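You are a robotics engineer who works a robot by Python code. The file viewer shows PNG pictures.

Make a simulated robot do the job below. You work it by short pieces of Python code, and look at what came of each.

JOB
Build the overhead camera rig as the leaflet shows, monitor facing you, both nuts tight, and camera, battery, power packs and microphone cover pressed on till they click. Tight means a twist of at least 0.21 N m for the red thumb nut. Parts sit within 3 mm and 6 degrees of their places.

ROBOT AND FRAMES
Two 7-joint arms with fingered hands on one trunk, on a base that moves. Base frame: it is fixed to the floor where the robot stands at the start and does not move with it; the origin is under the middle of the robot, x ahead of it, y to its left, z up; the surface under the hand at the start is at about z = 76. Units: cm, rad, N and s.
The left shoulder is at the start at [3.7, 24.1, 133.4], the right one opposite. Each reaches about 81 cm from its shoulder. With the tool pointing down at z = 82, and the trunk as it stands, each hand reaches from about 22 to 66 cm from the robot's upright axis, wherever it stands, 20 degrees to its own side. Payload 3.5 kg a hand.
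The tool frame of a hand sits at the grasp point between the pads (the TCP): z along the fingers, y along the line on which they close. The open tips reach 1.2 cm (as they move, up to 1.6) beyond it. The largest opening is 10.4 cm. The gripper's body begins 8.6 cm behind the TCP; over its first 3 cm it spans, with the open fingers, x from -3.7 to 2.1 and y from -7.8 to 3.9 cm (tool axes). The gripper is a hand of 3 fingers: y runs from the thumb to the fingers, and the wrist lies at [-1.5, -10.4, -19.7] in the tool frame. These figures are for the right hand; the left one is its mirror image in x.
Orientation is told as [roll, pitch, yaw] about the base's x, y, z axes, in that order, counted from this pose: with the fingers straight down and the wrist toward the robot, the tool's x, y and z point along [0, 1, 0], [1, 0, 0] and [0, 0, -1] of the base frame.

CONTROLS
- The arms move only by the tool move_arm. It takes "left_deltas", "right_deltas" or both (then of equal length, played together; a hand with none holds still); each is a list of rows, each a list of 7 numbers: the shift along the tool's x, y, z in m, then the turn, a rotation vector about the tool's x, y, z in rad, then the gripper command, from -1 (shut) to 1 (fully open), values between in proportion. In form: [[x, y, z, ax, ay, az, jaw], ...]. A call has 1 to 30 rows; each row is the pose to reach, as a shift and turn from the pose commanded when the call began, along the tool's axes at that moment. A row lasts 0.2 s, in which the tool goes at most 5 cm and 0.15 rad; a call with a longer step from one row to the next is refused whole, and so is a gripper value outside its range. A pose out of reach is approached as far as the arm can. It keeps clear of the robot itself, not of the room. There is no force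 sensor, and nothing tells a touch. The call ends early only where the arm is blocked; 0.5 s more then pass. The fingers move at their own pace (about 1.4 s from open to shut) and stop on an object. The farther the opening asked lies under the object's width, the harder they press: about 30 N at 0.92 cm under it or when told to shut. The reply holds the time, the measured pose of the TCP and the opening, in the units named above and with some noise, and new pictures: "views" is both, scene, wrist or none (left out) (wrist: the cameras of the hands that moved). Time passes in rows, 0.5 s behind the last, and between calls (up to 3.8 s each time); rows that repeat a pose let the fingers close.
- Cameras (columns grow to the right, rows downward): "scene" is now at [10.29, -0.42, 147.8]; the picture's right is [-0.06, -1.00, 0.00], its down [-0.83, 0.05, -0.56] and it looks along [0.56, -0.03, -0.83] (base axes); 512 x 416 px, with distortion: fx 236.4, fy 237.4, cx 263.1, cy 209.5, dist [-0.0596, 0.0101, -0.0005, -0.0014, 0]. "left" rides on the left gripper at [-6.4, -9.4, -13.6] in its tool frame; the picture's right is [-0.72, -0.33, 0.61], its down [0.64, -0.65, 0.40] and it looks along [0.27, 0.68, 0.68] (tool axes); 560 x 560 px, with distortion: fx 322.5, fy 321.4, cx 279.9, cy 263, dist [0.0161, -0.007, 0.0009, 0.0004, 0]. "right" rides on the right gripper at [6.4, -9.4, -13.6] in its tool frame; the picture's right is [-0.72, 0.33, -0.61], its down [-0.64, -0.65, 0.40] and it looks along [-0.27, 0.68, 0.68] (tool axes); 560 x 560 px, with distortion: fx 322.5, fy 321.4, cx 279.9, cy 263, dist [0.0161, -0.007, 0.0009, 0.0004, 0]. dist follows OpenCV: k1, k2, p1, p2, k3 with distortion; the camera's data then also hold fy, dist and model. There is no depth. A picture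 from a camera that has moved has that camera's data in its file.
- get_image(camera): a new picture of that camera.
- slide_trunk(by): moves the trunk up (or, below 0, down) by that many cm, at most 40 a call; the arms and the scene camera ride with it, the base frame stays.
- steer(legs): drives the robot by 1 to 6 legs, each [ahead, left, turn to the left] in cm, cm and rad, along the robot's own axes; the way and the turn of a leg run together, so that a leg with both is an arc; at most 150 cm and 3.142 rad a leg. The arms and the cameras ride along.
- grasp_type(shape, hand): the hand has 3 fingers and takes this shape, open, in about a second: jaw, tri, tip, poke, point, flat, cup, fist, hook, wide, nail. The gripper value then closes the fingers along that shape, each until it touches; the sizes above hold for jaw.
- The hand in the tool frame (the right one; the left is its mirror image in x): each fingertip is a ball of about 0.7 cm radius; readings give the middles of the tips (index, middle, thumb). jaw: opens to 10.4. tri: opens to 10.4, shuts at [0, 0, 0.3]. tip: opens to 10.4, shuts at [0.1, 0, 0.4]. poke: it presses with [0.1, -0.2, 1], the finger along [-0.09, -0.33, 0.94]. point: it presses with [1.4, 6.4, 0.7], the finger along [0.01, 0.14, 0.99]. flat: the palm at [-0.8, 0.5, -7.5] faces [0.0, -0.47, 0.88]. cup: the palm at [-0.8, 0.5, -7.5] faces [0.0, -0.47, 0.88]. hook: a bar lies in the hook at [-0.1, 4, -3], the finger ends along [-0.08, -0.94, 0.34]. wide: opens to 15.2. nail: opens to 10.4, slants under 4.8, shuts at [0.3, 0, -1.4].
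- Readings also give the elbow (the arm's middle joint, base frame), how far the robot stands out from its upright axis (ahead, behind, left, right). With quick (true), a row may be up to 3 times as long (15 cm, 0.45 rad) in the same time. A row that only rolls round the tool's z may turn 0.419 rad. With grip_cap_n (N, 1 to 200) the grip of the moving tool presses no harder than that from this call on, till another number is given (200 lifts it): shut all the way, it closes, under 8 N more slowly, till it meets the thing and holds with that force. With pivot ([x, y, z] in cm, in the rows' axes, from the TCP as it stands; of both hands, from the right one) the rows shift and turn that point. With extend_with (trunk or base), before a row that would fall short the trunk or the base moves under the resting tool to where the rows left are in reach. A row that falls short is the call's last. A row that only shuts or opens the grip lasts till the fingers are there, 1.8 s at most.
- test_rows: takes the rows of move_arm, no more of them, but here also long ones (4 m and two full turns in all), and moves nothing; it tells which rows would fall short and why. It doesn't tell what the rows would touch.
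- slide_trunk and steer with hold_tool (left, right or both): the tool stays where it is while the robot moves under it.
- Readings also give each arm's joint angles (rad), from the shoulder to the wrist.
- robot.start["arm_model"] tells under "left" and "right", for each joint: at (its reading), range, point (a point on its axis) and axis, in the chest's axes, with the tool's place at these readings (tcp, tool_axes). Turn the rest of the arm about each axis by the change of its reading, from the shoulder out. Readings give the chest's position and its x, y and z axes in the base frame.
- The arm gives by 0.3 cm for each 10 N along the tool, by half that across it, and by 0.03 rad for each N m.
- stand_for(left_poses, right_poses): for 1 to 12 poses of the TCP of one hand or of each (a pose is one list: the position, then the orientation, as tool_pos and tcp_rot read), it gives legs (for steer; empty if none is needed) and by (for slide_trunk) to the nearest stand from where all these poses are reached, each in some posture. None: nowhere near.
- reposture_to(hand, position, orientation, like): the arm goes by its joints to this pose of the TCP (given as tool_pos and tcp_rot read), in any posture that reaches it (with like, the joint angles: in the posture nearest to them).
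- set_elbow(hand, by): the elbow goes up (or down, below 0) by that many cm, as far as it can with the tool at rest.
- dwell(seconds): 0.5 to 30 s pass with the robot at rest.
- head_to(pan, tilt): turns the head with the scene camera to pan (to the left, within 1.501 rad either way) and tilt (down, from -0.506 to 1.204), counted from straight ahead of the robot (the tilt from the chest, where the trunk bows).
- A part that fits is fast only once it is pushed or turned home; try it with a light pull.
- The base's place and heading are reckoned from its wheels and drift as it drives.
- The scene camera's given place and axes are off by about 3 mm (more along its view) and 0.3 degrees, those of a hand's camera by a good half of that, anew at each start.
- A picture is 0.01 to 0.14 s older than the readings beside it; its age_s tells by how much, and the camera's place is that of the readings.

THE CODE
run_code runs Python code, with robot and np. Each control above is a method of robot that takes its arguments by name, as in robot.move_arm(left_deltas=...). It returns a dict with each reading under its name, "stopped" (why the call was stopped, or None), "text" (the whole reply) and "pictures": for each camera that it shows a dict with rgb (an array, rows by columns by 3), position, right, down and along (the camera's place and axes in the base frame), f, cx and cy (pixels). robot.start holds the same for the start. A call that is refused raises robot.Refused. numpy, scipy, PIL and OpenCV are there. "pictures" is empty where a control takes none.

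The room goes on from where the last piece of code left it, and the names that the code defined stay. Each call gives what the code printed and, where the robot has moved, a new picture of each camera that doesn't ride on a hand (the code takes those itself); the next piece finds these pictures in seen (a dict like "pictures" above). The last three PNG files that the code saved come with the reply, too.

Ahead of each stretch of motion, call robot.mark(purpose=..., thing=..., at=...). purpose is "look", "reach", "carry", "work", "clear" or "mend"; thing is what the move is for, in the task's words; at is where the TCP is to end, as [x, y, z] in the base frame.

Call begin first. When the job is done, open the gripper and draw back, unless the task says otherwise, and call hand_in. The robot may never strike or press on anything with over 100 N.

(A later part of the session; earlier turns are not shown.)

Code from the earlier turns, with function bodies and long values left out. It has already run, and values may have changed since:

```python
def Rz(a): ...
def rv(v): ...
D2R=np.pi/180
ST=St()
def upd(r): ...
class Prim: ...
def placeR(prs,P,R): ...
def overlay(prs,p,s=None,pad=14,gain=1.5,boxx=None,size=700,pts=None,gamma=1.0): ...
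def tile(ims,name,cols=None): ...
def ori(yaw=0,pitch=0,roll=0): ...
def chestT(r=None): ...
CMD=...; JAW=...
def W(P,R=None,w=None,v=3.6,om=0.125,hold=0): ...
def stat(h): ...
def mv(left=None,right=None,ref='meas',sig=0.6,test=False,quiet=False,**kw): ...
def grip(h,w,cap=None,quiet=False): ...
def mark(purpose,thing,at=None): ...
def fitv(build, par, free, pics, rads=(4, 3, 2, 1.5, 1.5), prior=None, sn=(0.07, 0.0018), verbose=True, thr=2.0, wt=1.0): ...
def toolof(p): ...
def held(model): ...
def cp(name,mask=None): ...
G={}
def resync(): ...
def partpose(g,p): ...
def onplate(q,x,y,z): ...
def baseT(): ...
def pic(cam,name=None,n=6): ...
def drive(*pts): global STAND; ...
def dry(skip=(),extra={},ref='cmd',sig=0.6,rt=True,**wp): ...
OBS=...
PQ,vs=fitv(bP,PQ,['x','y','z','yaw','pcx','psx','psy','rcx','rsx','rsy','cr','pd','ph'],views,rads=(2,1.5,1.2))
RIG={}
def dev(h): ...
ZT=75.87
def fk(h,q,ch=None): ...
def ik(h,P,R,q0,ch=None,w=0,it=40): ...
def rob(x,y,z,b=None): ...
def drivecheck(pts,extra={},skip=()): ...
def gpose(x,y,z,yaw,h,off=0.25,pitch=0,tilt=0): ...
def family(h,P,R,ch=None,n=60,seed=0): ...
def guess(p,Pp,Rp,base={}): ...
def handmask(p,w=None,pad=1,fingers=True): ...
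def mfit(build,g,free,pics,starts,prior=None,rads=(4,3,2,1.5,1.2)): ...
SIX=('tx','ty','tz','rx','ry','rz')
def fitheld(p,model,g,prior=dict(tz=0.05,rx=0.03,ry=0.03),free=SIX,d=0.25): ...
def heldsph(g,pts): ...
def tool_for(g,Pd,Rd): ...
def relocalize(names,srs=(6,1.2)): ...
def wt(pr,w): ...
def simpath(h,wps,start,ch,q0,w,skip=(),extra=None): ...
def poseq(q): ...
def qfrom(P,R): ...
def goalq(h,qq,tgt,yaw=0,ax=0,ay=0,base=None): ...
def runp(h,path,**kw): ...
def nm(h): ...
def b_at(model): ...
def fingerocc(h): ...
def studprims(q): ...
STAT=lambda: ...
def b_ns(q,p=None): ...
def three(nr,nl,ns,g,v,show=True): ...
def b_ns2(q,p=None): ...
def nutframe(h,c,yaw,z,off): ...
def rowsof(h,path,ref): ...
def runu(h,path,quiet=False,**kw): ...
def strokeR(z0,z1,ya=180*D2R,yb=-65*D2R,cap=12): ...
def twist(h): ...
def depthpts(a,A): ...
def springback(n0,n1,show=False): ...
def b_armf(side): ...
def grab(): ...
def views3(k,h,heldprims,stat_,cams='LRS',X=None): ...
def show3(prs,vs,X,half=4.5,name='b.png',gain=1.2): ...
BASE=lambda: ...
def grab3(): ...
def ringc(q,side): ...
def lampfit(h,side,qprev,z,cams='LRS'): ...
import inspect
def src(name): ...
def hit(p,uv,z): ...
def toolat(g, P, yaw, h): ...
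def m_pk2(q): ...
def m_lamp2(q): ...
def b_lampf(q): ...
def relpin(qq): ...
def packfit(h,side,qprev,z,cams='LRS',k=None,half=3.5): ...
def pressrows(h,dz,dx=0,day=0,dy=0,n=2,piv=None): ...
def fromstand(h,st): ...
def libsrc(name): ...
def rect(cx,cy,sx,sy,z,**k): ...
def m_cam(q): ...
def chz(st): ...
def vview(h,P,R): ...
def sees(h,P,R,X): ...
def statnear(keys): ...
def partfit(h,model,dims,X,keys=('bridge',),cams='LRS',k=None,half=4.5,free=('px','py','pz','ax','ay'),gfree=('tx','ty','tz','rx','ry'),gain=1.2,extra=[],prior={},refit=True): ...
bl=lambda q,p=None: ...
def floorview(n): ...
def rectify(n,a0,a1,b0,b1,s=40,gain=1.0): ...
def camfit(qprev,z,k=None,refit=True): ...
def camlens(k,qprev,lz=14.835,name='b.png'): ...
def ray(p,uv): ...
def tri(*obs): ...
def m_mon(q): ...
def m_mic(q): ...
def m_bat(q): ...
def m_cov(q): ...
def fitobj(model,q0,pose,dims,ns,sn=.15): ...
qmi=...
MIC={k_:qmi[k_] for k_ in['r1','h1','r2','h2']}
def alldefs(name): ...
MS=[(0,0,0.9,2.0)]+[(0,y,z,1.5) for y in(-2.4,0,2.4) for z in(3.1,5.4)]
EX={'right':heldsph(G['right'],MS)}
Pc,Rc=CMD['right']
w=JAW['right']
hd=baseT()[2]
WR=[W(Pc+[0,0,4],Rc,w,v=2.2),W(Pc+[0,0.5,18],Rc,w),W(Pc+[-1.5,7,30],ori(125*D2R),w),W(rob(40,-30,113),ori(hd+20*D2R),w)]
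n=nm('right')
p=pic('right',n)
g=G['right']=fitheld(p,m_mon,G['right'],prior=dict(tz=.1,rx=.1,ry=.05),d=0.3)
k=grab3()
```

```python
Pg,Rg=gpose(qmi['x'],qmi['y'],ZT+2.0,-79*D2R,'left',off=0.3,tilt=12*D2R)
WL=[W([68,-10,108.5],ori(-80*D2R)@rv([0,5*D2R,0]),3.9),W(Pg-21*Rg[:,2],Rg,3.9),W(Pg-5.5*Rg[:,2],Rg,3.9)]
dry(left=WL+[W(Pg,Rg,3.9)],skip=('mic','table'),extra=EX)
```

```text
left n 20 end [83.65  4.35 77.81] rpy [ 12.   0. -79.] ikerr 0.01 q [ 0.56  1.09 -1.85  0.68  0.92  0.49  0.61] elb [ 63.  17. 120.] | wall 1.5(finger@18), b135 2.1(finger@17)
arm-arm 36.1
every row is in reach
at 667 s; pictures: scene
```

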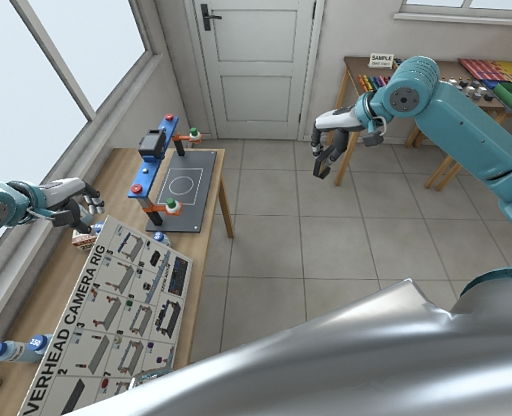

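```python
qn_=np.array(ST.r['left_joint angles'])
def trypath(h,wps,w,skip=(),q0=None,every=3):
    q,path,out=simpath(h,wps,CMD[h],chestT(),np.array(ST.r[h+'_joint angles']) if q0 is None else q0,w,skip=skip)
    for (P,R,_),(q_,e,pts) in list(zip(path,out))[::every]: print('    ',np.round(P),np.round(q_,2),np.round(pts[3]))
tl=lambda yaw,t: ori(yaw*D2R)@rv([0,t*D2R,0])
trypath('left',[(np.array([68,-10,108.5]),tl(-80,5)),(Pg-21*Rg[:,2],Rg),(Pg,Rg)],3.9,('mic','table'))
trypath('left',[(np.array([70,-20,107]),tl(-85,0)),(np.array([80,2,101]),tl(-82,3)),(Pg-12*Rg[:,2],Rg),(Pg,Rg)],3.9,('mic','table'))
```

```text
q [ 0.55  1.09 -1.82  0.68  0.89  0.49  0.61] err 0.01 marg 0.33 j4 maxdq 0.24 wall 1.6(finger), b135 2.2(finger), leaflet 5.3(finger), f300 9.3(cam)
     [ 52. -25. 109.] [ 0.7   0.91 -0.67  2.12  0.78 -1.4   0.64] [ 63.  10. 120.]
     [ 58. -19. 109.] [ 0.51  1.22 -0.54  2.18  0.91 -1.18  0.59] [ 65.  18. 125.]
     [ 64. -14. 109.] [ 0.27  1.64 -0.5   2.17  1.05 -0.76  0.59] [ 66.  23. 136.]
     [ 70.  -8. 107.] [ 0.24  1.9  -0.76  2.09  1.09 -0.36  0.56] [ 64.  25. 143.]
     [ 74.  -2. 103.] [ 0.31  1.91 -1.04  1.95  0.92 -0.14  0.58] [ 64.  26. 142.]
     [79.  4. 98.] [ 0.45  1.84 -1.33  1.74  0.82  0.05  0.55] [ 64.  27. 140.]
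     [81.  4. 91.] [ 0.65  1.61 -1.62  1.48  0.95  0.14  0.36] [ 65.  25. 133.]
     [83.  4. 83.] [ 0.6   1.34 -1.72  1.1   0.96  0.31  0.42] [ 65.  21. 126.]
  q [ 0.06  0.99 -0.56  0.68  2.62 -0.43 -1.87] err 1.28 marg 0.01 j3 maxdq 2.28 wall 1.6(finger), b135 2.2(finger), leaflet 5.1(finger), f300 9.3(cam)
     [ 53. -26. 109.] [ 0.72  0.9  -0.67  2.06  0.79 -1.37  0.61] [ 63.   9. 120.]
     [ 60. -23. 108.] [ 0.62  1.09 -0.58  1.96  0.98 -1.16  0.4 ] [ 65.  14. 123.]
     [ 68. -21. 107.] [ 0.54  1.23 -0.52  1.79  1.21 -1.    0.12] [ 65.  17. 126.]
     [ 72. -15. 106.] [ 0.31  1.46 -0.48  1.74  1.46 -0.74 -0.07] [ 66.  22. 131.]
     [ 76.  -8. 104.] [ 0.18  1.75 -0.71  1.73  1.98 -0.36 -0.47] [ 65.  24. 139.]
     [ 79.  -0. 102.] [ 0.54  1.8  -1.22  1.64  2.53 -0.34 -1.1 ] [ 64.  27. 139.]
     [81.  3. 95.] [ 0.86  1.71 -1.67  1.53  2.85 -0.2  -1.54] [ 64.  27. 135.]
     [82.  4. 87.] [-0.52  1.38 -0.28  1.32  2.85 -0.14 -1.73] [ 64.  26. 128.]
     [83.  4. 80.] [-0.07  1.11 -0.56  0.9   2.67 -0.32 -1.79] [ 61.  23. 120.]
at 667 s; pictures: none, as the robot has not moved
```

```python
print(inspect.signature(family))
wps=[(np.array([66,-23,106.5]),tl(-88,0)),(np.array([78,-12,96.5]),tl(-88,3)),(Pg-17*Rg[:,2],tl(-84,9)),(Pg-8*Rg[:,2],Rg),(Pg,Rg)]
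trypath('left',wps,3.9,('mic','table'))
ql,e=ik('left',*CMD['left'],np.array([0.45,0.45,-0.25,2.1,0.4,-1.75,0.35]),chestT(),w=0.05); print(ql,e,fk('left',ql,chestT())[2][3])
trypath('left',wps,3.9,('mic','table'),q0=ql)
```

```text
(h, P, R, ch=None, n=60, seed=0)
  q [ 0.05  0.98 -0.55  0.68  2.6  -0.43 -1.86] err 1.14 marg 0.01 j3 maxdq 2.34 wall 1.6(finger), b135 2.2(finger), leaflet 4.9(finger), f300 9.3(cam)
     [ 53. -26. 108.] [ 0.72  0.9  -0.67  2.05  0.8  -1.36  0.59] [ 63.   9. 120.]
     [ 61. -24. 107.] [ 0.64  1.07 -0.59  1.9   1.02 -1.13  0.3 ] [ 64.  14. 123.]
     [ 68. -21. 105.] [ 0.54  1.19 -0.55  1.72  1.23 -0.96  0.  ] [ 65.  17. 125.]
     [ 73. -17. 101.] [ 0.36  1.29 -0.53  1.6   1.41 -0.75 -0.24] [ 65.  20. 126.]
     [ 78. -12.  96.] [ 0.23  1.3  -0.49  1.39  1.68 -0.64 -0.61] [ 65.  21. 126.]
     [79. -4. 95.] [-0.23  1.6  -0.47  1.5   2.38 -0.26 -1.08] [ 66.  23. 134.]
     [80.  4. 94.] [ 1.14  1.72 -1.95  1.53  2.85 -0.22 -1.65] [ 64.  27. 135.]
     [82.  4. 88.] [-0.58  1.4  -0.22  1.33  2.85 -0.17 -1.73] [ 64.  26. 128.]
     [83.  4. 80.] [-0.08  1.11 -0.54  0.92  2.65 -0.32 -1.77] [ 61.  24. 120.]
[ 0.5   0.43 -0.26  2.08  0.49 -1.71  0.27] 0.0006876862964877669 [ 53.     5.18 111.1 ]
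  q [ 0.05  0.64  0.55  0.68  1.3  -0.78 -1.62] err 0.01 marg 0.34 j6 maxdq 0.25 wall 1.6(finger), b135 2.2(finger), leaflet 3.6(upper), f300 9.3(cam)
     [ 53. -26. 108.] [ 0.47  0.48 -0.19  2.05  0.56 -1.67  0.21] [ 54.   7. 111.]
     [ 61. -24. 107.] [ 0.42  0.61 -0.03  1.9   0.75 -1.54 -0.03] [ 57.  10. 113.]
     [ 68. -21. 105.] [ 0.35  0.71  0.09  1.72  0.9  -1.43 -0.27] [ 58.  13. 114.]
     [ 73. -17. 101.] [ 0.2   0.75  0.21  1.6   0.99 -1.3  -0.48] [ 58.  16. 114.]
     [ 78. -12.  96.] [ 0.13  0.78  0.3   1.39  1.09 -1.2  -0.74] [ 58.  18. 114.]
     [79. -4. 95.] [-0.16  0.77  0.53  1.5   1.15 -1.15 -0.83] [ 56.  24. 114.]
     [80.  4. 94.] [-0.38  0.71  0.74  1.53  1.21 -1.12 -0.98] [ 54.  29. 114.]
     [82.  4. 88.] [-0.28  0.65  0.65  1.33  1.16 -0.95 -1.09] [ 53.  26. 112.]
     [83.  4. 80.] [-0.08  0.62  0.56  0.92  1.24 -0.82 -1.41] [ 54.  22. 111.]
at 667 s; pictures: none, as the robot has not moved
```

```python
upd(robot.set_elbow(hand='left',by=-6.5)); stat('left')
WL=[W(wps[0][0],wps[0][1],3.9),W(wps[1][0],wps[1][1],3.9),W(wps[2][0],wps[2][1],3.9),W(Pg-5.5*Rg[:,2],Rg,3.9)]
dry(left=WL+[W(Pg,Rg,3.9)],skip=('mic','table'),extra=EX)
trypath('left',wps,3.9,('mic','table'))
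```

```text
left t=667.9 [ 50.32 -26.97 108.87] rpy [ -0.23   0.11 -80.87] dev [0.05 0.01 0.  ] drot(mrad) [-0.  2.  0.] w 3.62 elb [ 56.   6. 112.] q [ 0.54  0.56 -0.36  2.08  0.58 -1.65  0.39]
left n 21 end [83.65  4.35 77.81] rpy [ 12.   0. -79.] ikerr 0.00 q [ 0.04  0.69  0.41  0.65  1.46 -0.73 -1.62] elb [ 56.  19. 112.] | wall 1.5(finger@19), b135 2.1(finger@18)
arm-arm 36.1
every row is in reach
  q [ 0.04  0.69  0.41  0.65  1.46 -0.73 -1.62] err 0.00 marg 0.42 j6 maxdq 0.25 wall 1.6(finger), b135 2.2(finger), leaflet 4.9(finger), f300 9.3(cam)
     [ 53. -26. 108.] [ 0.51  0.61 -0.3   2.05  0.64 -1.58  0.32] [ 57.   8. 114.]
     [ 61. -24. 107.] [ 0.43  0.75 -0.15  1.89  0.84 -1.43  0.07] [ 59.  11. 115.]
     [ 68. -21. 105.] [ 0.35  0.84 -0.04  1.71  1.   -1.3  -0.19] [ 60.  14. 116.]
     [ 73. -17. 101.] [ 0.17  0.89  0.09  1.59  1.11 -1.17 -0.41] [ 60.  18. 117.]
     [ 78. -12.  96.] [ 0.09  0.9   0.17  1.38  1.22 -1.07 -0.69] [ 60.  20. 117.]
     [79. -4. 95.] [-0.26  0.9   0.43  1.49  1.28 -1.   -0.77] [ 58.  26. 117.]
     [80.  4. 94.] [-0.5   0.82  0.67  1.52  1.34 -0.98 -0.93] [ 55.  30. 117.]
     [82.  4. 88.] [-0.37  0.76  0.53  1.32  1.29 -0.82 -1.04] [ 54.  28. 115.]
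     [83.  4. 80.] [-0.11  0.7   0.42  0.9   1.39 -0.73 -1.39] [ 55.  23. 112.]
at 668 s; pictures: scene
```

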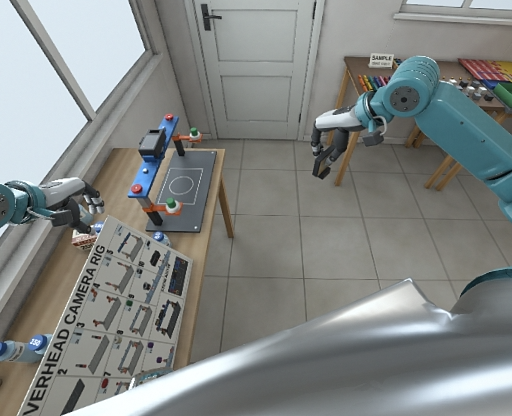

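```python
mv(left=WL[:3]+[W(Pg-13*Rg[:,2],tl(-81,11),3.9)],ref='cmd')
n=nm('left'); p=pic('left',n)
qi=mfit(b_at(m_mic),dict(qmi),['x','y'],[handmask(p)],[{},{'x':.4},{'x':-.4},{'y':.4},{'y':-.4},{'y':.8},{'y':-.8}])
tile([overlay(b_at(m_mic)(qi),p,size=560,pad=25,gain=1.6),overlay(OBS['b135'],p,size=560,pad=25,gain=1.4),p['rgb']],'a.png')
```

```text
left t=671.9 [81.07  3.86 90.68] rpy [ 11.12   0.   -81.22] dev [0.07 0.02 0.16] drot(mrad) [ 0. -2. -4.] w 3.62 elb [ 54.  29. 115.] q [-0.43  0.76  0.61  1.44  1.26 -0.89 -0.97]
score 0.48 {'x': 83.991, 'y': 4.31}
at 672 s; pictures: scene, a.png
```

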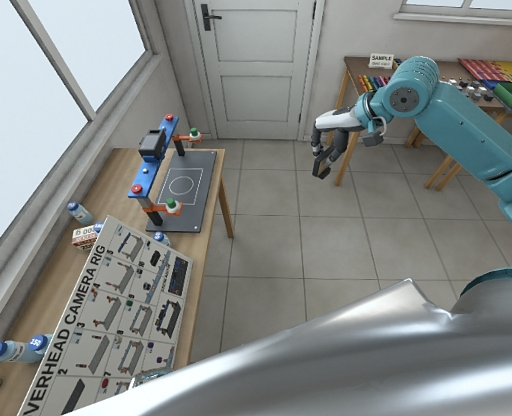

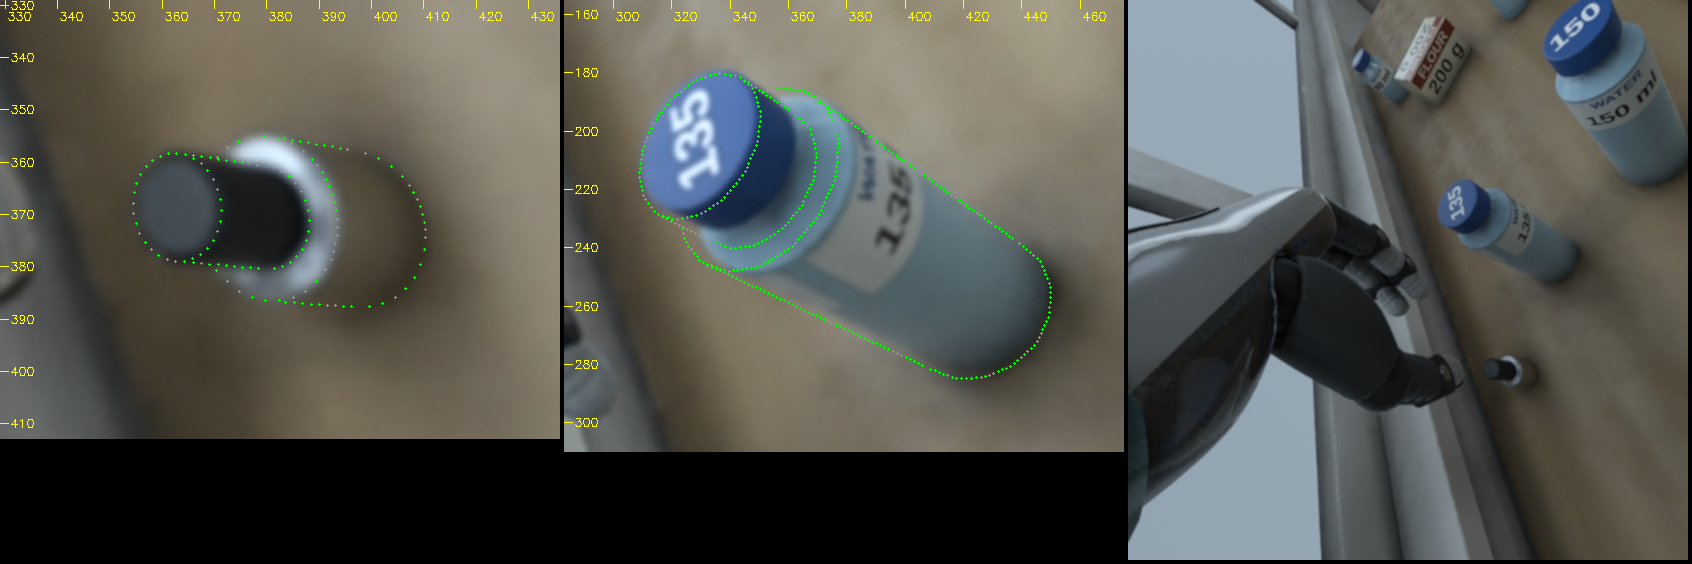

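```python
Pd,Rd=gpose(qi['x'],qi['y'],ZT+2.1,-79*D2R,'left',off=0.3,tilt=12*D2R)
Pa,Ra=Pd-np.r_[dev('left')[:2],0]*0.5,Rd
mv(left=[W(Pa-5.5*Ra[:,2],Ra,3.9,v=3.0),W(Pa,Ra,3.9,v=2.0)],ref='cmd')
n=nm('left'); p=pic('left',n)
qi2=mfit(b_at(m_mic),dict(qi),['x','y'],[handmask(p,fingers=False)],[{},{'x':.2},{'x':-.2},{'y':.2},{'y':-.2}])
g=guess(p,[qi2['x'],qi2['y'],ZT],np.eye(3),MIC); P_,R_=toolof(p); print('axis at tips',R_.T@(np.array([qi2['x'],qi2['y'],P_[2]-0.35])-P_))
tile([overlay(b_at(m_mic)(qi2),p,size=700,pad=35,gain=1.6),p['rgb']],'a.png')
```

```text
left t=673.7 [83.65  4.24 78.11] rpy [ 11.97  -0.23 -79.27] dev [-0.01  0.    0.2 ] drot(mrad) [-4. -0. -5.] w 3.62 elb [ 56.  20. 112.] q [ 0.03  0.68  0.44  0.68  1.43 -0.75 -1.61]
score 0.45 {'x': 84.033, 'y': 4.265}
axis at tips [0.17 0.12 0.39]
at 674 s; pictures: scene, a.png
```

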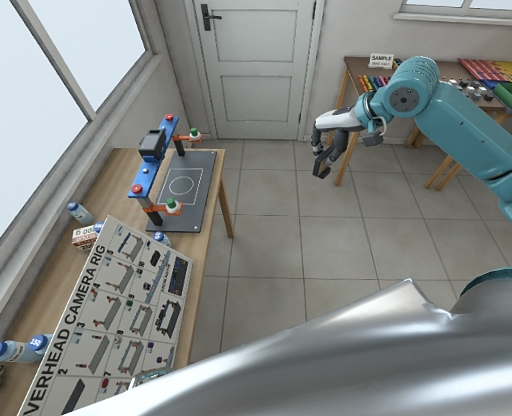

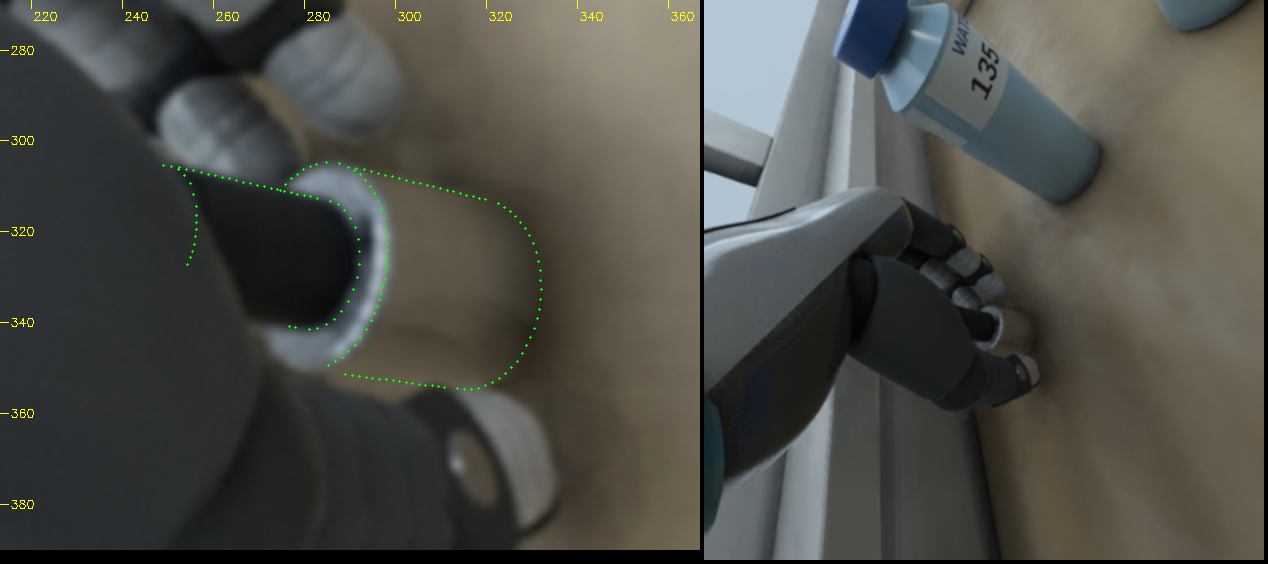

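```python
grip('left',0.8,cap=10)
n=nm('left'); p=pic('left',n)
g=guess(p,[qi2['x'],qi2['y'],ZT],Rz(-79*D2R),MIC); print({k_:round(float(g[k_]),2) for k_ in SIX})
g=G['left']=fitheld(p,m_mic,g,prior=dict(tz=.03,rx=.04,ry=.04),free=['tx','ty','tz','rx','ry'],d=0.15)
tile([overlay(held(m_mic)(g,p),p,size=700,pad=35,gain=1.6)],'a.png')
OBS.pop('mic',None); EX['left']=heldsph(g,[(0,0,0.8,1.4),(0,0,2.2,1.3),(0,0,4,0.9)])
Pc,Rc=CMD['left']; w=JAW['left']; hd=baseT()[2]
WL=[W(Pc-4*Rc[:,2],Rc,w,v=2.2),W(Pc-16*Rc[:,2],tl(-82,11),w),W([77,-12,98],tl(-88,4),w),W([65,-24,108],tl(-88,0),w),W(rob(47,20,110),tl(np.degrees(hd)-20,0),w)]
dry(left=WL,extra=EX,skip=('table',))
```

```text
left t=675.0 [83.65  4.24 78.15] rpy [ 11.97  -0.23 -79.16] dev [-0.01  0.    0.24] drot(mrad) [-4. -0. -3.] w 1.26 elb [ 56.  20. 112.] q [ 0.03  0.68  0.44  0.68  1.42 -0.74 -1.6 ]
tips [[-0.6, 1.44, 0.49], [1.09, 1.55, 0.42], [-0.03, -1.69, 0.38]]
{'tx': -0.22, 'ty': 0.09, 'tz': 2.13, 'rx': 0.0, 'ry': -0.21, 'rz': -0.0}
score 0.46 {'tx': 0.057, 'ty': 0.171, 'tz': 2.133, 'rx': -0.026, 'ry': -0.143}
left n 22 end [ 48.5  -27.65 110.  ] rpy [  0.    0.  -88.6] ikerr 0.00 q [ 0.61  0.59 -0.43  2.07  0.69 -1.6   0.35] elb [ 57.   5. 115.] | wall 1.8(finger@0), b135 2.2(finger@1)
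arm-arm 36.1
every row is in reach
at 675 s; pictures: scene, a.png
```

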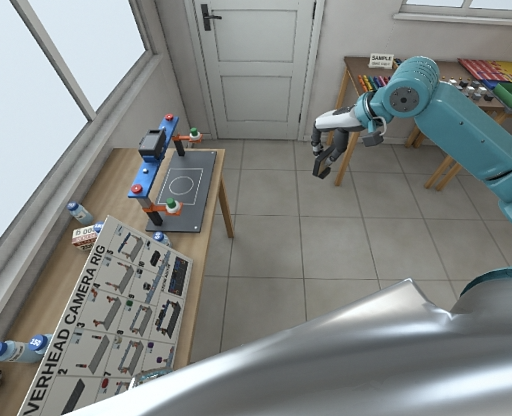

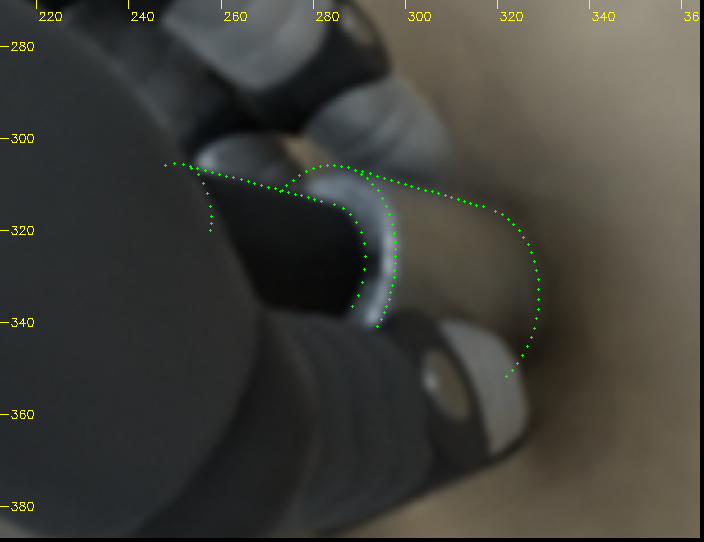

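```python
WL=[W(Pc-4*Rc[:,2],Rc,w,v=2.2),W(Pc-16*Rc[:,2],tl(-82,11),w),W([77,-12,98],tl(-88,9),w),W([65,-24,108],tl(-88,9),w),W(rob(47,20,110),tl(np.degrees(hd)-25,9),w)]
dry(left=WL,extra=EX,skip=('table',))
mark('carry','microphone',onplate(PQ,0,-11.2,20.2))
mv(left=WL,ref='cmd')
n=nm('left'); p=pic('left',n)
g=G['left']=fitheld(p,m_mic,G['left'],prior=dict(tz=.03,rx=.06,ry=.06),free=['tx','ty','tz','rx','ry'],d=0.15)
tile([overlay(held(m_mic)(g,p),p,size=600,pad=35,gain=1.4)],'a.png')
b=baseT(); rel={}
for h in['left','right']:
    P,R=CMD[h]; rel[h]=(Rz(-b[2])@(P+[0,0,10]-[b[0],b[1],0]),Rz(-b[2])@R,np.array(ST.r[h+'_joint angles']))
for st in [(11.5,-64.5,0,145),(11.5,-62,0,145),(11.5,-60,-5,145),(11.5,-66,8,145),(11.5,-58,-10,145)]:
    print(st); ch=chz(st)
    Pm,Rm=tool_for(G['right'],onplate(PQ,0,10.7,18.1),Rz(PQ['yaw']))
    simpath('right',[(Pm+[0,0,10],Rm),(Pm,Rm)],fromstand('right',st),ch,rel['right'][2],3.0,skip=())
    for yaw in(-75,-50):
        Pm=onplate(PQ,0,-11.2,20.2); Rm=tl(yaw,9)
        simpath('left',[(Pm+[0,0,10],Rm),(Pm,Rm)],fromstand('left',st),ch,rel['left'][2],3.8,skip=())
```

```text
left n 22 end [ 48.5  -27.65 110.  ] rpy [  9.    0.  -93.6] ikerr 0.00 q [ 0.62  0.55 -0.47  2.1   0.57 -1.65  0.23] elb [ 56.   4. 114.] | wall 1.8(finger@0), b135 2.2(finger@1)
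arm-arm 36.1
every row is in reach
left t=679.8 [ 48.5  -27.57 109.89] rpy [  8.88   0.17 -93.48] dev [-0.    0.08 -0.11] drot(mrad) [3. 2. 2.] w 1.41 elb [ 56.   4. 114.] q [ 0.61  0.54 -0.46  2.1   0.56 -1.67  0.22]
score 0.66 {'tx': -0.095, 'ty': -0.017, 'tz': 2.133, 'rx': 0.035, 'ry': -0.144}
(11.5, -64.5, 0, 145)
  q [ 0.6  -0.16 -1.23  1.27 -0.15 -1.38  1.28] err 0.00 marg 0.24 j2 maxdq 0.12 rbridge 3.3(thumb), camP 3.7(finger), nutL 5.8(finger), upL 7.2(finger)
  q [ 0.6  -0.04 -1.05  1.17  0.6  -0.88 -0.46] err 0.00 marg 0.36 j2 maxdq 0.10 rbridge 0.8(finger), camP 1.2(thumb), nutR 1.8(finger), upR 2.9(finger)
  q [ 0.53 -0.08 -1.08  1.24  0.14 -0.96  0.19] err 0.00 marg 0.32 j2 maxdq 0.09 rbridge 0.8(finger), camP 2.1(thumb), nutR 2.4(finger), upR 3.6(finger)
(11.5, -62, 0, 145)
  q [ 0.57 -0.08 -1.21  1.38 -0.15 -1.39  1.25] err 0.00 marg 0.30 j6 maxdq 0.11 rbridge 3.3(thumb), camP 3.7(finger), nutL 5.8(finger), upL 7.2(finger)
  q [ 0.63 -0.12 -1.07  1.07  0.59 -0.85 -0.44] err 0.00 marg 0.28 j2 maxdq 0.11 rbridge 0.8(finger), camP 1.2(thumb), nutR 1.8(finger), upR 2.9(finger)
  q [ 0.56 -0.16 -1.1   1.14  0.12 -0.93  0.22] err 0.00 marg 0.24 j2 maxdq 0.10 rbridge 0.8(finger), camP 2.1(thumb), nutR 2.4(finger), upR 3.6(finger)
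(11.5, -60, -5, 145)
  q [ 0.57 -0.09 -1.23  1.37 -0.13 -1.35  1.2 ] err 0.00 marg 0.30 j2 maxdq 0.11 rbridge 3.3(thumb), camP 3.7(finger), nutL 5.8(finger), upL 7.2(finger)
  q [ 0.62 -0.09 -1.04  1.11  0.53 -0.85 -0.35] err 0.00 marg 0.31 j2 maxdq 0.11 rbridge 0.8(finger), camP 1.2(thumb), nutR 1.8(finger), upR 2.9(finger)
  q [ 0.56 -0.14 -1.08  1.15  0.08 -0.96  0.29] err 0.00 marg 0.26 j2 maxdq 0.10 rbridge 0.8(finger), camP 2.1(thumb), nutR 2.4(finger), upR 3.6(finger)
(11.5, -66, 8, 145)
  q [ 0.58 -0.08 -1.19  1.35 -0.17 -1.45  1.34] err 0.00 marg 0.26 j6 maxdq 0.12 rbridge 3.3(thumb), camP 3.7(finger), nutL 5.8(finger), upL 7.2(finger)
  q [ 0.64 -0.15 -1.09  1.04  0.69 -0.86 -0.6 ] err 0.00 marg 0.25 j2 maxdq 0.12 rbridge 0.8(finger), camP 1.2(thumb), nutR 1.8(finger), upR 2.9(finger)
  q [ 0.56 -0.17 -1.12  1.14  0.21 -0.91  0.08] err 0.00 marg 0.23 j2 maxdq 0.10 rbridge 0.8(finger), camP 2.1(thumb), nutR 2.4(finger), upR 3.6(finger)
(11.5, -58, -10, 145)
  q [ 0.58 -0.11 -1.24  1.36 -0.11 -1.31  1.14] err 0.00 marg 0.28 j2 maxdq 0.11 rbridge 3.3(thumb), camP 3.7(finger), nutL 5.8(finger), upL 7.2(finger)
  q [ 0.61 -0.06 -1.02  1.13  0.47 -0.86 -0.27] err 0.00 marg 0.34 j2 maxdq 0.11 rbridge 0.8(finger), camP 1.2(thumb), nutR 1.8(finger), upR 2.9(finger)
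  q [ 0.56 -0.12 -1.05  1.16  0.04 -0.98  0.36] err 0.00 marg 0.28 j2 maxdq 0.10 rbridge 0.8(finger), camP 2.1(thumb), nutR 2.4(finger), upR 3.6(finger)
at 680 s; pictures: scene, a.png
```

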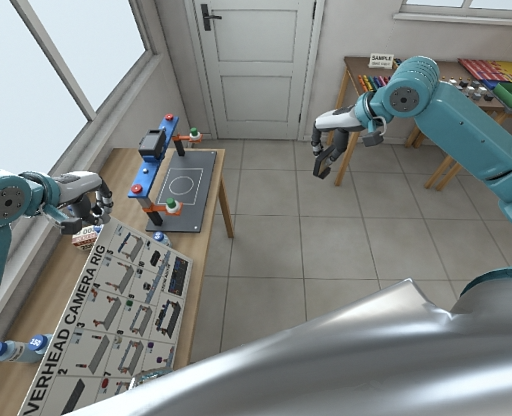

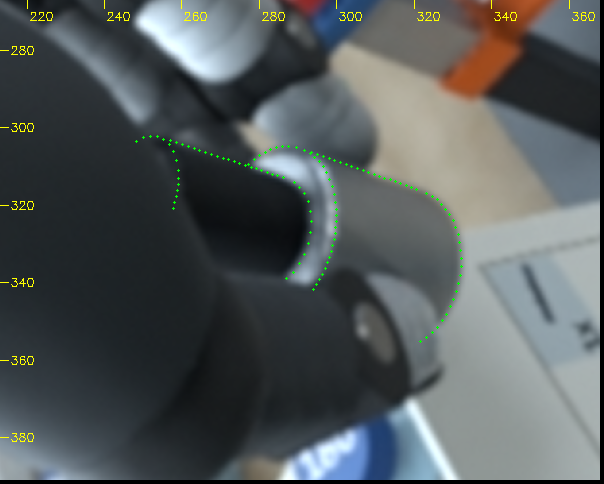

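```python
EX['left']=heldsph(G['left'],[(0,0,0.8,1.4),(0,0,2.2,1.3),(0,0,4,0.9)])
mark('carry','monitor',onplate(PQ,0,10.7,23.5))
upd(robot.slide_trunk(by=10)); resync()
pts=[(12,-26,-37*D2R),(11.5,-60,-5*D2R)]
c=drivecheck(pts,EX)
if c>4:
    drive(*pts)
    k=grab3()
    relocalize(['S%d'%k,'L%d'%k,'R%d'%k]); resync(); print(baseT(),CMD['left'][0],CMD['right'][0])
    tile([cp('L%d'%k)['rgb'],cp('R%d'%k)['rgb']],'a.png')
```

```text
drive: max u 12.2 
t 686.4 baseT [ 11.55 -60.17] -0.0915 chest [ 11.87 -60.01 144.91] out [52.6, 24.0, 46.3, 57.7]
  left T [ 60.14 -44.56 120.1 ] rpyT(deg) [  8.77   0.17 -30.34] w 1.4 elb [ 34.55 -22.85 124.84] q [0.62, 0.562, -0.494, 2.059, 0.585, -1.627, 0.23]
  right T [ 52.4  -94.18 122.52] rpyT(deg) [-0.06  0.34 19.62] w 0.76 elb [  19.29 -111.26  133.19] q [0.571, 1.073, -0.412, 2.054, 1.134, -1.306, 0.222]
reloc [-0.1   0.19  0.01] n [41  0  0] of 42 med 0.05
reloc [-0.02 -0.02  0.  ] n [43  0  0] of 43 med 0.05
base [ 11.42 -59.99  -0.09]
[ 11.42 -59.99  -0.09] [ 59.92 -44.11 120.1 ] [ 52.46 -93.77 122.52]
at 686 s; pictures: scene, a.png
```

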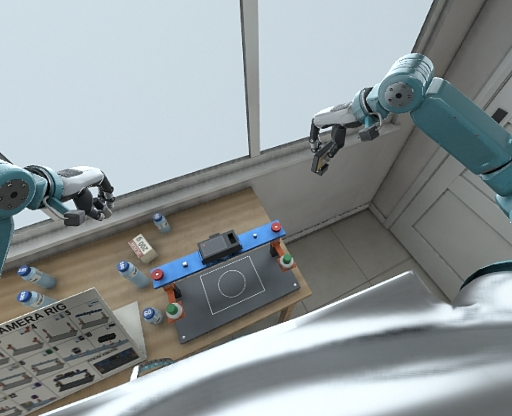

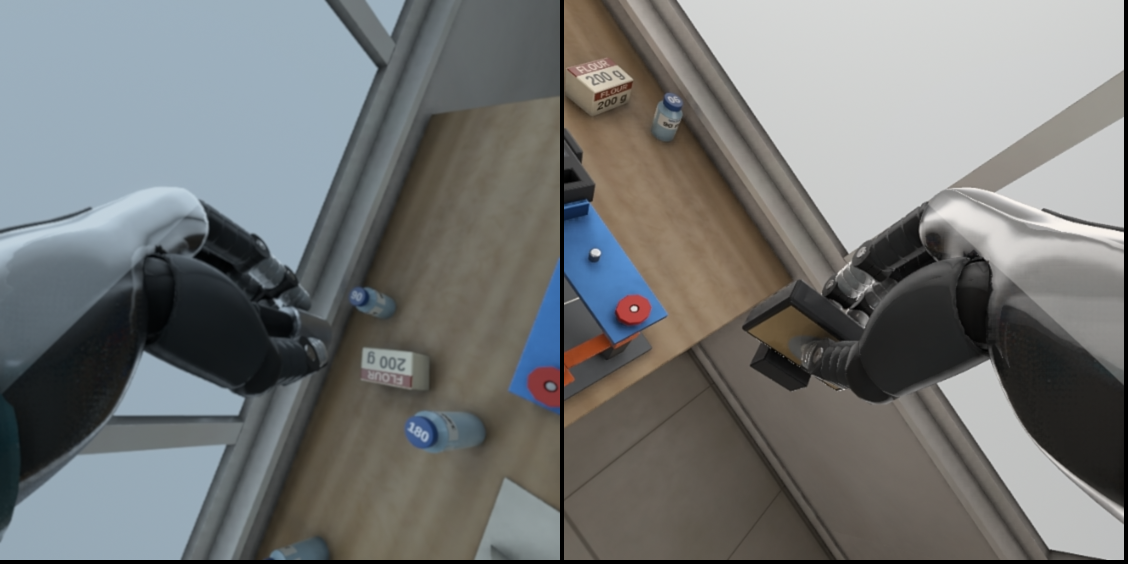

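```python
def bridgept(i):
    V=RIG['bridge'][i].V; n_=len(V)//2; return Rz(-PQ['yaw'])@(V[:n_].mean(0)-onplate(PQ,0,0,0)),Rz(-PQ['yaw'])@(V[n_:].mean(0)-onplate(PQ,0,0,0))
SQ=bridgept(6); RP=bridgept(7); print(SQ,RP)
X=onplate(PQ,*RP[1])
for P,yaw in[((44,-97,104),55),((44,-96,103),60),((45,-95,104),55),((43,-98,102),55)]:
    print(P,yaw,sees('right',P,ori(yaw*D2R),X))
G['left']=fitheld(cp('L%d'%k),m_mic,G['left'],prior=dict(tz=.03,rx=.06,ry=.06),free=['tx','ty','tz','rx','ry'],d=0.15)
PLh,RLh=toolat(dict(G['left'],rx=0.01,ry=-0.16),onplate(PQ,RP[1][0],RP[1][1],RP[1][2]+1.3),-35*D2R,'left')
WL=[W(PLh+[1,3,9],RLh,JAW['left']),W(PLh,RLh,JAW['left'],v=1.8)]
WR=[W([44,-97,103],ori(55*D2R),JAW['right'],v=2.0)]
dry(left=WL,right=WR,extra=EX)
```

```text
(array([-0.02, 10.69, 18.1 ]), array([-0.02, 10.69, 19.26])) (array([ -0.02, -11.27,  18.1 ]), array([ -0.02, -11.27,  19.6 ]))
(44, -97, 104) 55 px [268. 161.] free 81 dist 38 elev 33 bearing 52
(44, -96, 103) 60 px [288. 174.] free 61 dist 37 elev 32 bearing 53
(45, -95, 104) 55 px [263. 173.] free 77 dist 36 elev 35 bearing 52
(43, -98, 102) 55 px [284. 146.] free 79 dist 38 elev 29 bearing 52
score 0.44 {'tx': 0.018, 'ty': -0.128, 'tz': 2.132, 'rx': 0.04, 'ry': -0.116}
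left n 16 end [ 52.86 -76.17 100.16] rpy [  9.1  -0.6 -35. ] ikerr 0.01 q [ 0.58 -0.2  -1.11  1.19 -0.08 -1.16  0.62] elb [ 32. -46. 121.] | rbridge 0.7(held@15), camP 3.8(held@12)
right n 13 end [ 44. -97. 103.] rpy [ 0.  0. 55.] ikerr 0.01 q [ 0.09  1.12 -0.44  1.73  1.58 -0.87 -0.95] elb [  13. -111.  131.] | 
arm-arm 13.9
every row is in reach
at 686 s; pictures: scene
```

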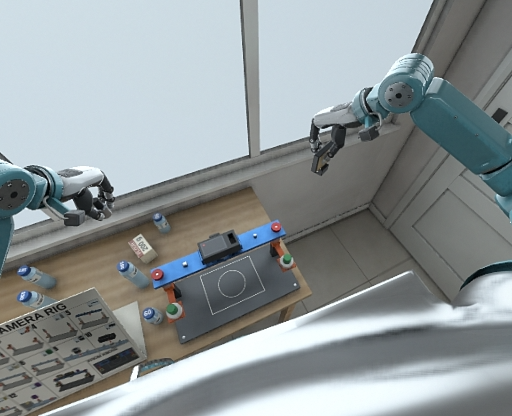

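```python
mark('carry','microphone',PLh+[0,0,-2.8])
mv(left=WL,right=WR,ref='cmd')
def pegfit(h,model,dims,X,i,cams='LRS',k=None,half=4,free=('px','py','pz','ax','ay'),gain=1.3,q0=None,keys=('bridge','cam','nutL','nutR'),prior={},extra=[]):
    # held part and the bridge's peg i, each with its own position
    k=k or grab3(); p=cp(h[0].upper()+str(k)); g=G[h]
    st=[x for x in statnear(keys) if x is not RIG['bridge'][i]]+extra
    pg=RIG['bridge'][i]
    def peg(q):
        o=Prim(pg.V[:pg.n],pg.V[pg.n:],smooth=pg.smooth); o.V=o.V+Rz(PQ['yaw'])@[q['gx'],q['gy'],0]; return [wt(o,2)]
    vs=views3(k,h,held(model)(g,p),st+[pg],X=X,cams=cams)
    q=dict(q0 or qfrom(*partpose(g,vs[cams.index(h[0].upper())])),gx=0,gy=0)
    bl=lambda q,p=None: st+peg(q)+[wt(x,3*getattr(x,'wt',1)) for x in placeR(model(dims),*poseq(q))]
    qq,vs=fitv(bl,q,list(free)+['gx','gy'],vs,rads=(4,3,2,1.5,1.2),sn=(.1,.002),wt=.3,prior=dict(dict(ax=.04,ay=.04,gx=.05,gy=.05),**prior))
    show3(bl(qq),vs,X,half=half,gain=gain); return qq,vs
Xr=onplate(PQ,0,-11.27,21)
G['left'].update(tx=-0.02,ty=0.0,rx=0.01,ry=-0.15)
qM,vs=pegfit('left',m_mic,MIC,Xr,7)
```

```text
left t=690.1 [ 53.   -76.29 100.11] rpy [  8.94  -0.69 -34.95] dev [ 0.14 -0.13 -0.05] drot(mrad) [-4.  0.  2.] w 1.38 elb [ 37. -45. 125.] q [ 0.84 -0.13 -1.51  1.18  0.2  -1.13  0.95]
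right t=690.1 [ 44.03 -96.96 102.99] rpy [ 0.11 -0.29 55.01] dev [ 0.03  0.04 -0.01] drot(mrad) [ 5. -1.  0.] w 0.68 elb [  13. -111.  131.] q [ 0.08  1.12 -0.44  1.73  1.59 -0.87 -0.96]
view score 0.72 [ 0.02  0.12 -0.01]
view score 0.75 [-0.05 -0.04 -0.08]
view score 0.88 [-0.16  0.02 -0.13]
fit: px=0.309(0.023), py=-11.355(0.015), pz=20.705(0.022), ax=0.015(0.005), ay=0.020(0.005), gx=-0.012(0.019), gy=0.024(0.014) | rms 0.09 n 4982
    L183 [ 0.01  0.01 -0.  ] [ 0.1 -0.3 -0.3]
    R183 [-0.02 -0.   -0.03] [-0.1  0.5 -0.2]
    S183 [ 0.  0. -0.] [0.1 0.  0.1]
at 690 s; pictures: scene, b.png
```

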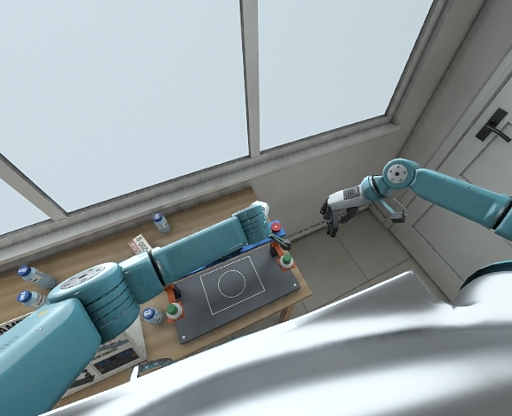

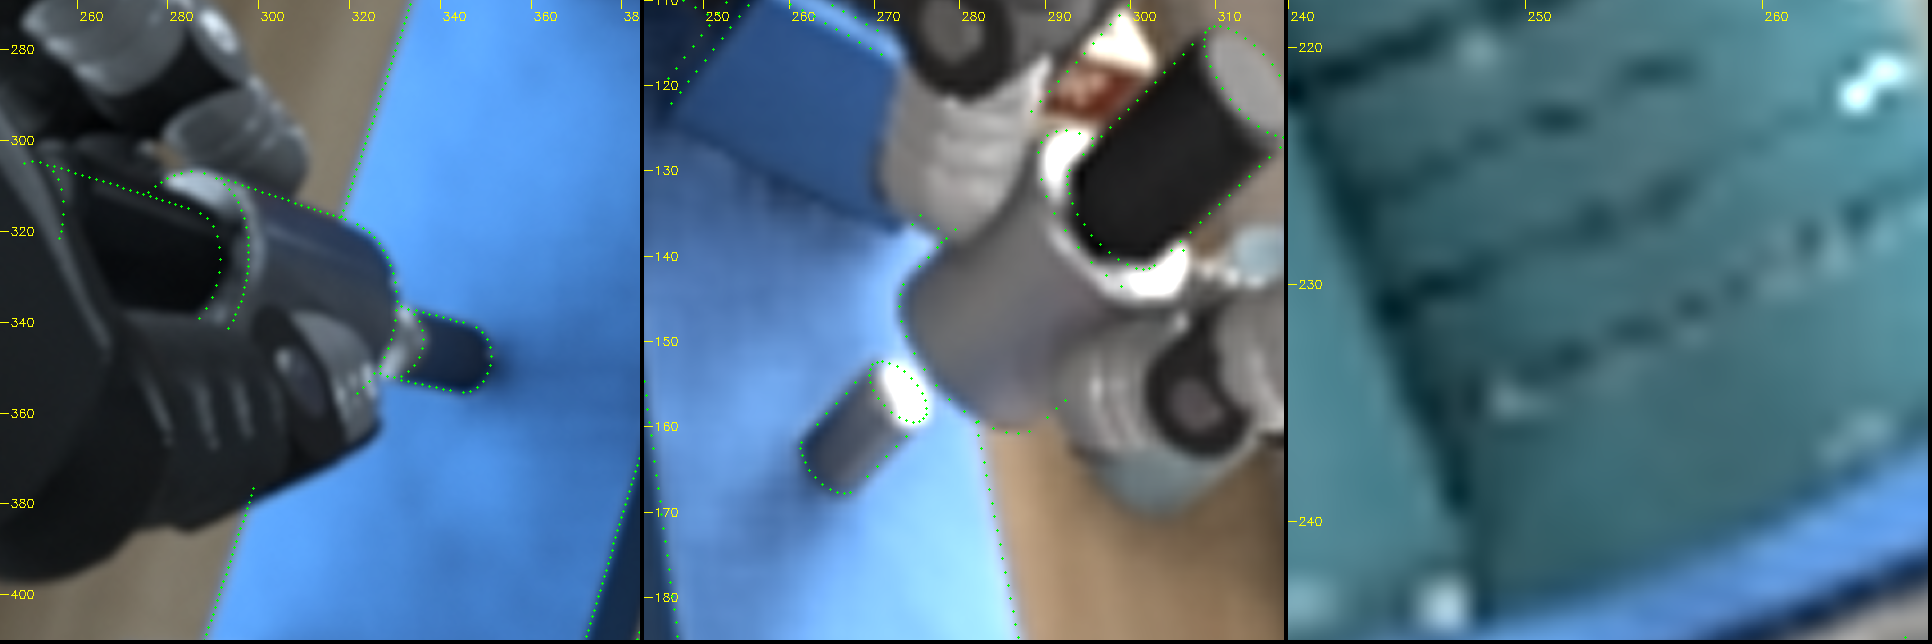

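```python
w=JAW['left']; tg=np.array([RP[1][0]+qM['gx'],RP[1][1]+qM['gy']])
P1,R1=goalq('left',qM,[*tg,19.92],yaw=qM['az'])
runp('left',[(P1+[0,0,0.4],R1,w),(P1,R1,w)])
G['left']=guess(vs[0],*poseq(qM),MIC)
qM2,vs=pegfit('left',m_mic,MIC,Xr,7,cams='LR')
```

```text
left t=690.8 [ 52.36 -76.11  99.42] rpy [  9.22  -2.29 -35.06] dev [-0.11 -0.08  0.05] drot(mrad) [-0. -6. -0.] w 1.38 elb [ 37. -44. 124.] q [ 0.82 -0.12 -1.52  1.2   0.15 -1.12  0.98]
view score 0.70 [ 0.07  0.11 -0.04]
view score 0.76 [-0.04 -0.04 -0.09]
fit: px=-0.142(0.026), py=-11.232(0.016), pz=19.943(0.022), ax=0.006(0.005), ay=-0.002(0.006), gx=-0.014(0.024), gy=0.022(0.020) | rms 0.10 n 4558
    L184 [ 0.    0.01 -0.  ] [ 0.3 -0.2 -0.2]
    R184 [-0.01 -0.01 -0.04] [-0.3  0.5 -0.2]
at 691 s; pictures: scene, b.png
```

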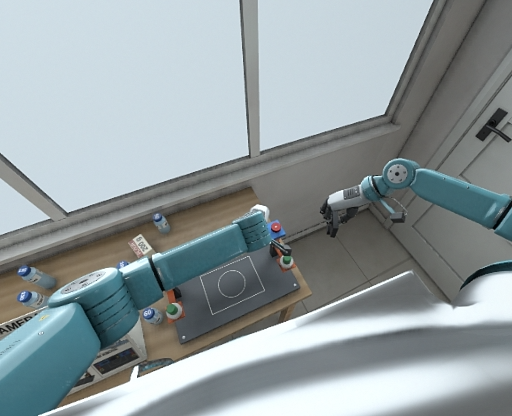

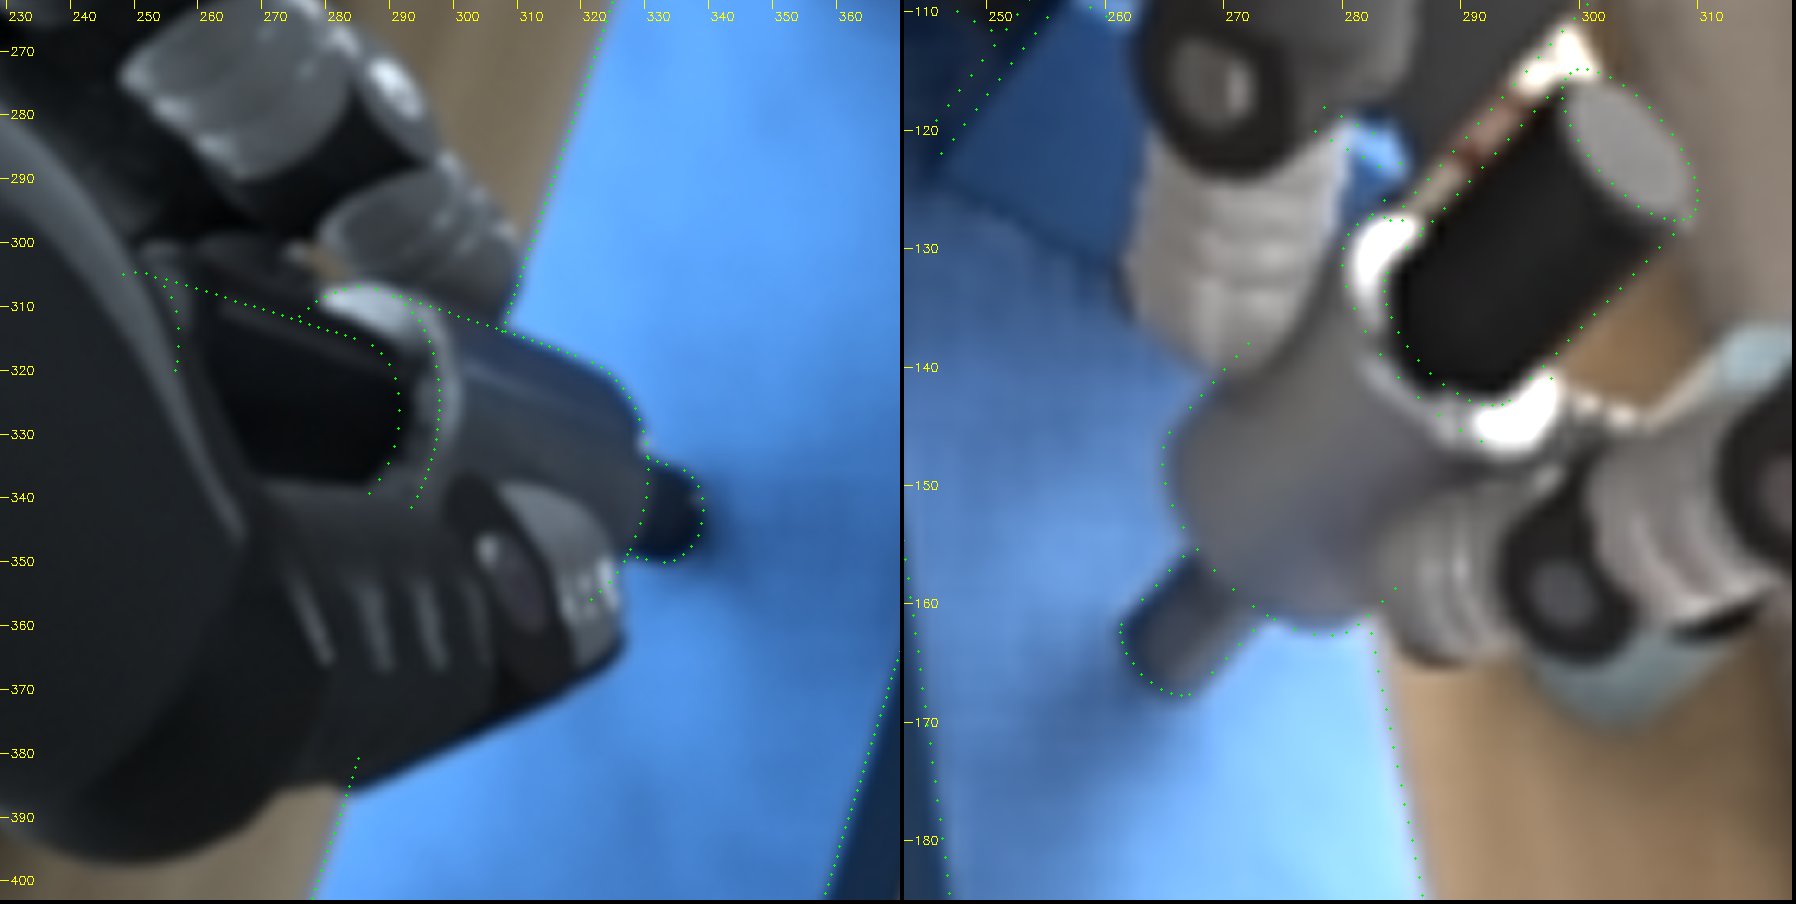

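```python
Pc,Rc=CMD['left']; d=Rz(PQ['yaw'])@np.array([0.07,0.0,0])
runp('left',[(Pc+d+[0,0,-0.15],Rc,w),(Pc+d+[0,0,-0.45],Rc,w),(Pc+d+[0,0,-0.75],Rc,w),(Pc+d+[0,0,-1.05],Rc,w)])
qM3,vs=pegfit('left',m_mic,MIC,Xr+[0,0,-1],7,cams='LR')
```

```text
left t=692.0 [ 52.43 -76.16  98.26] rpy [  9.4   -2.01 -35.01] dev [-0.12 -0.14 -0.06] drot(mrad) [ 5. -4.  1.] w 1.38 elb [ 36. -44. 124.] q [ 0.81 -0.13 -1.53  1.15  0.14 -1.08  0.98]
view score 0.69 [-0.    0.12  0.06]
view score 0.76 [ 0.02 -0.04 -0.06]
fit: px=0.007(0.025), py=-11.225(0.016), pz=18.856(0.023), ax=0.007(0.005), ay=-0.002(0.006), gx=-0.014(0.044), gy=-0.016(0.044) | rms 0.09 n 4548
    L185 [0.01 0.   0.  ] [-0.1 -0.4 -0.3]
    R185 [-0.01 -0.   -0.04] [-0.2  0.4 -0.1]
at 692 s; pictures: scene, b.png
```

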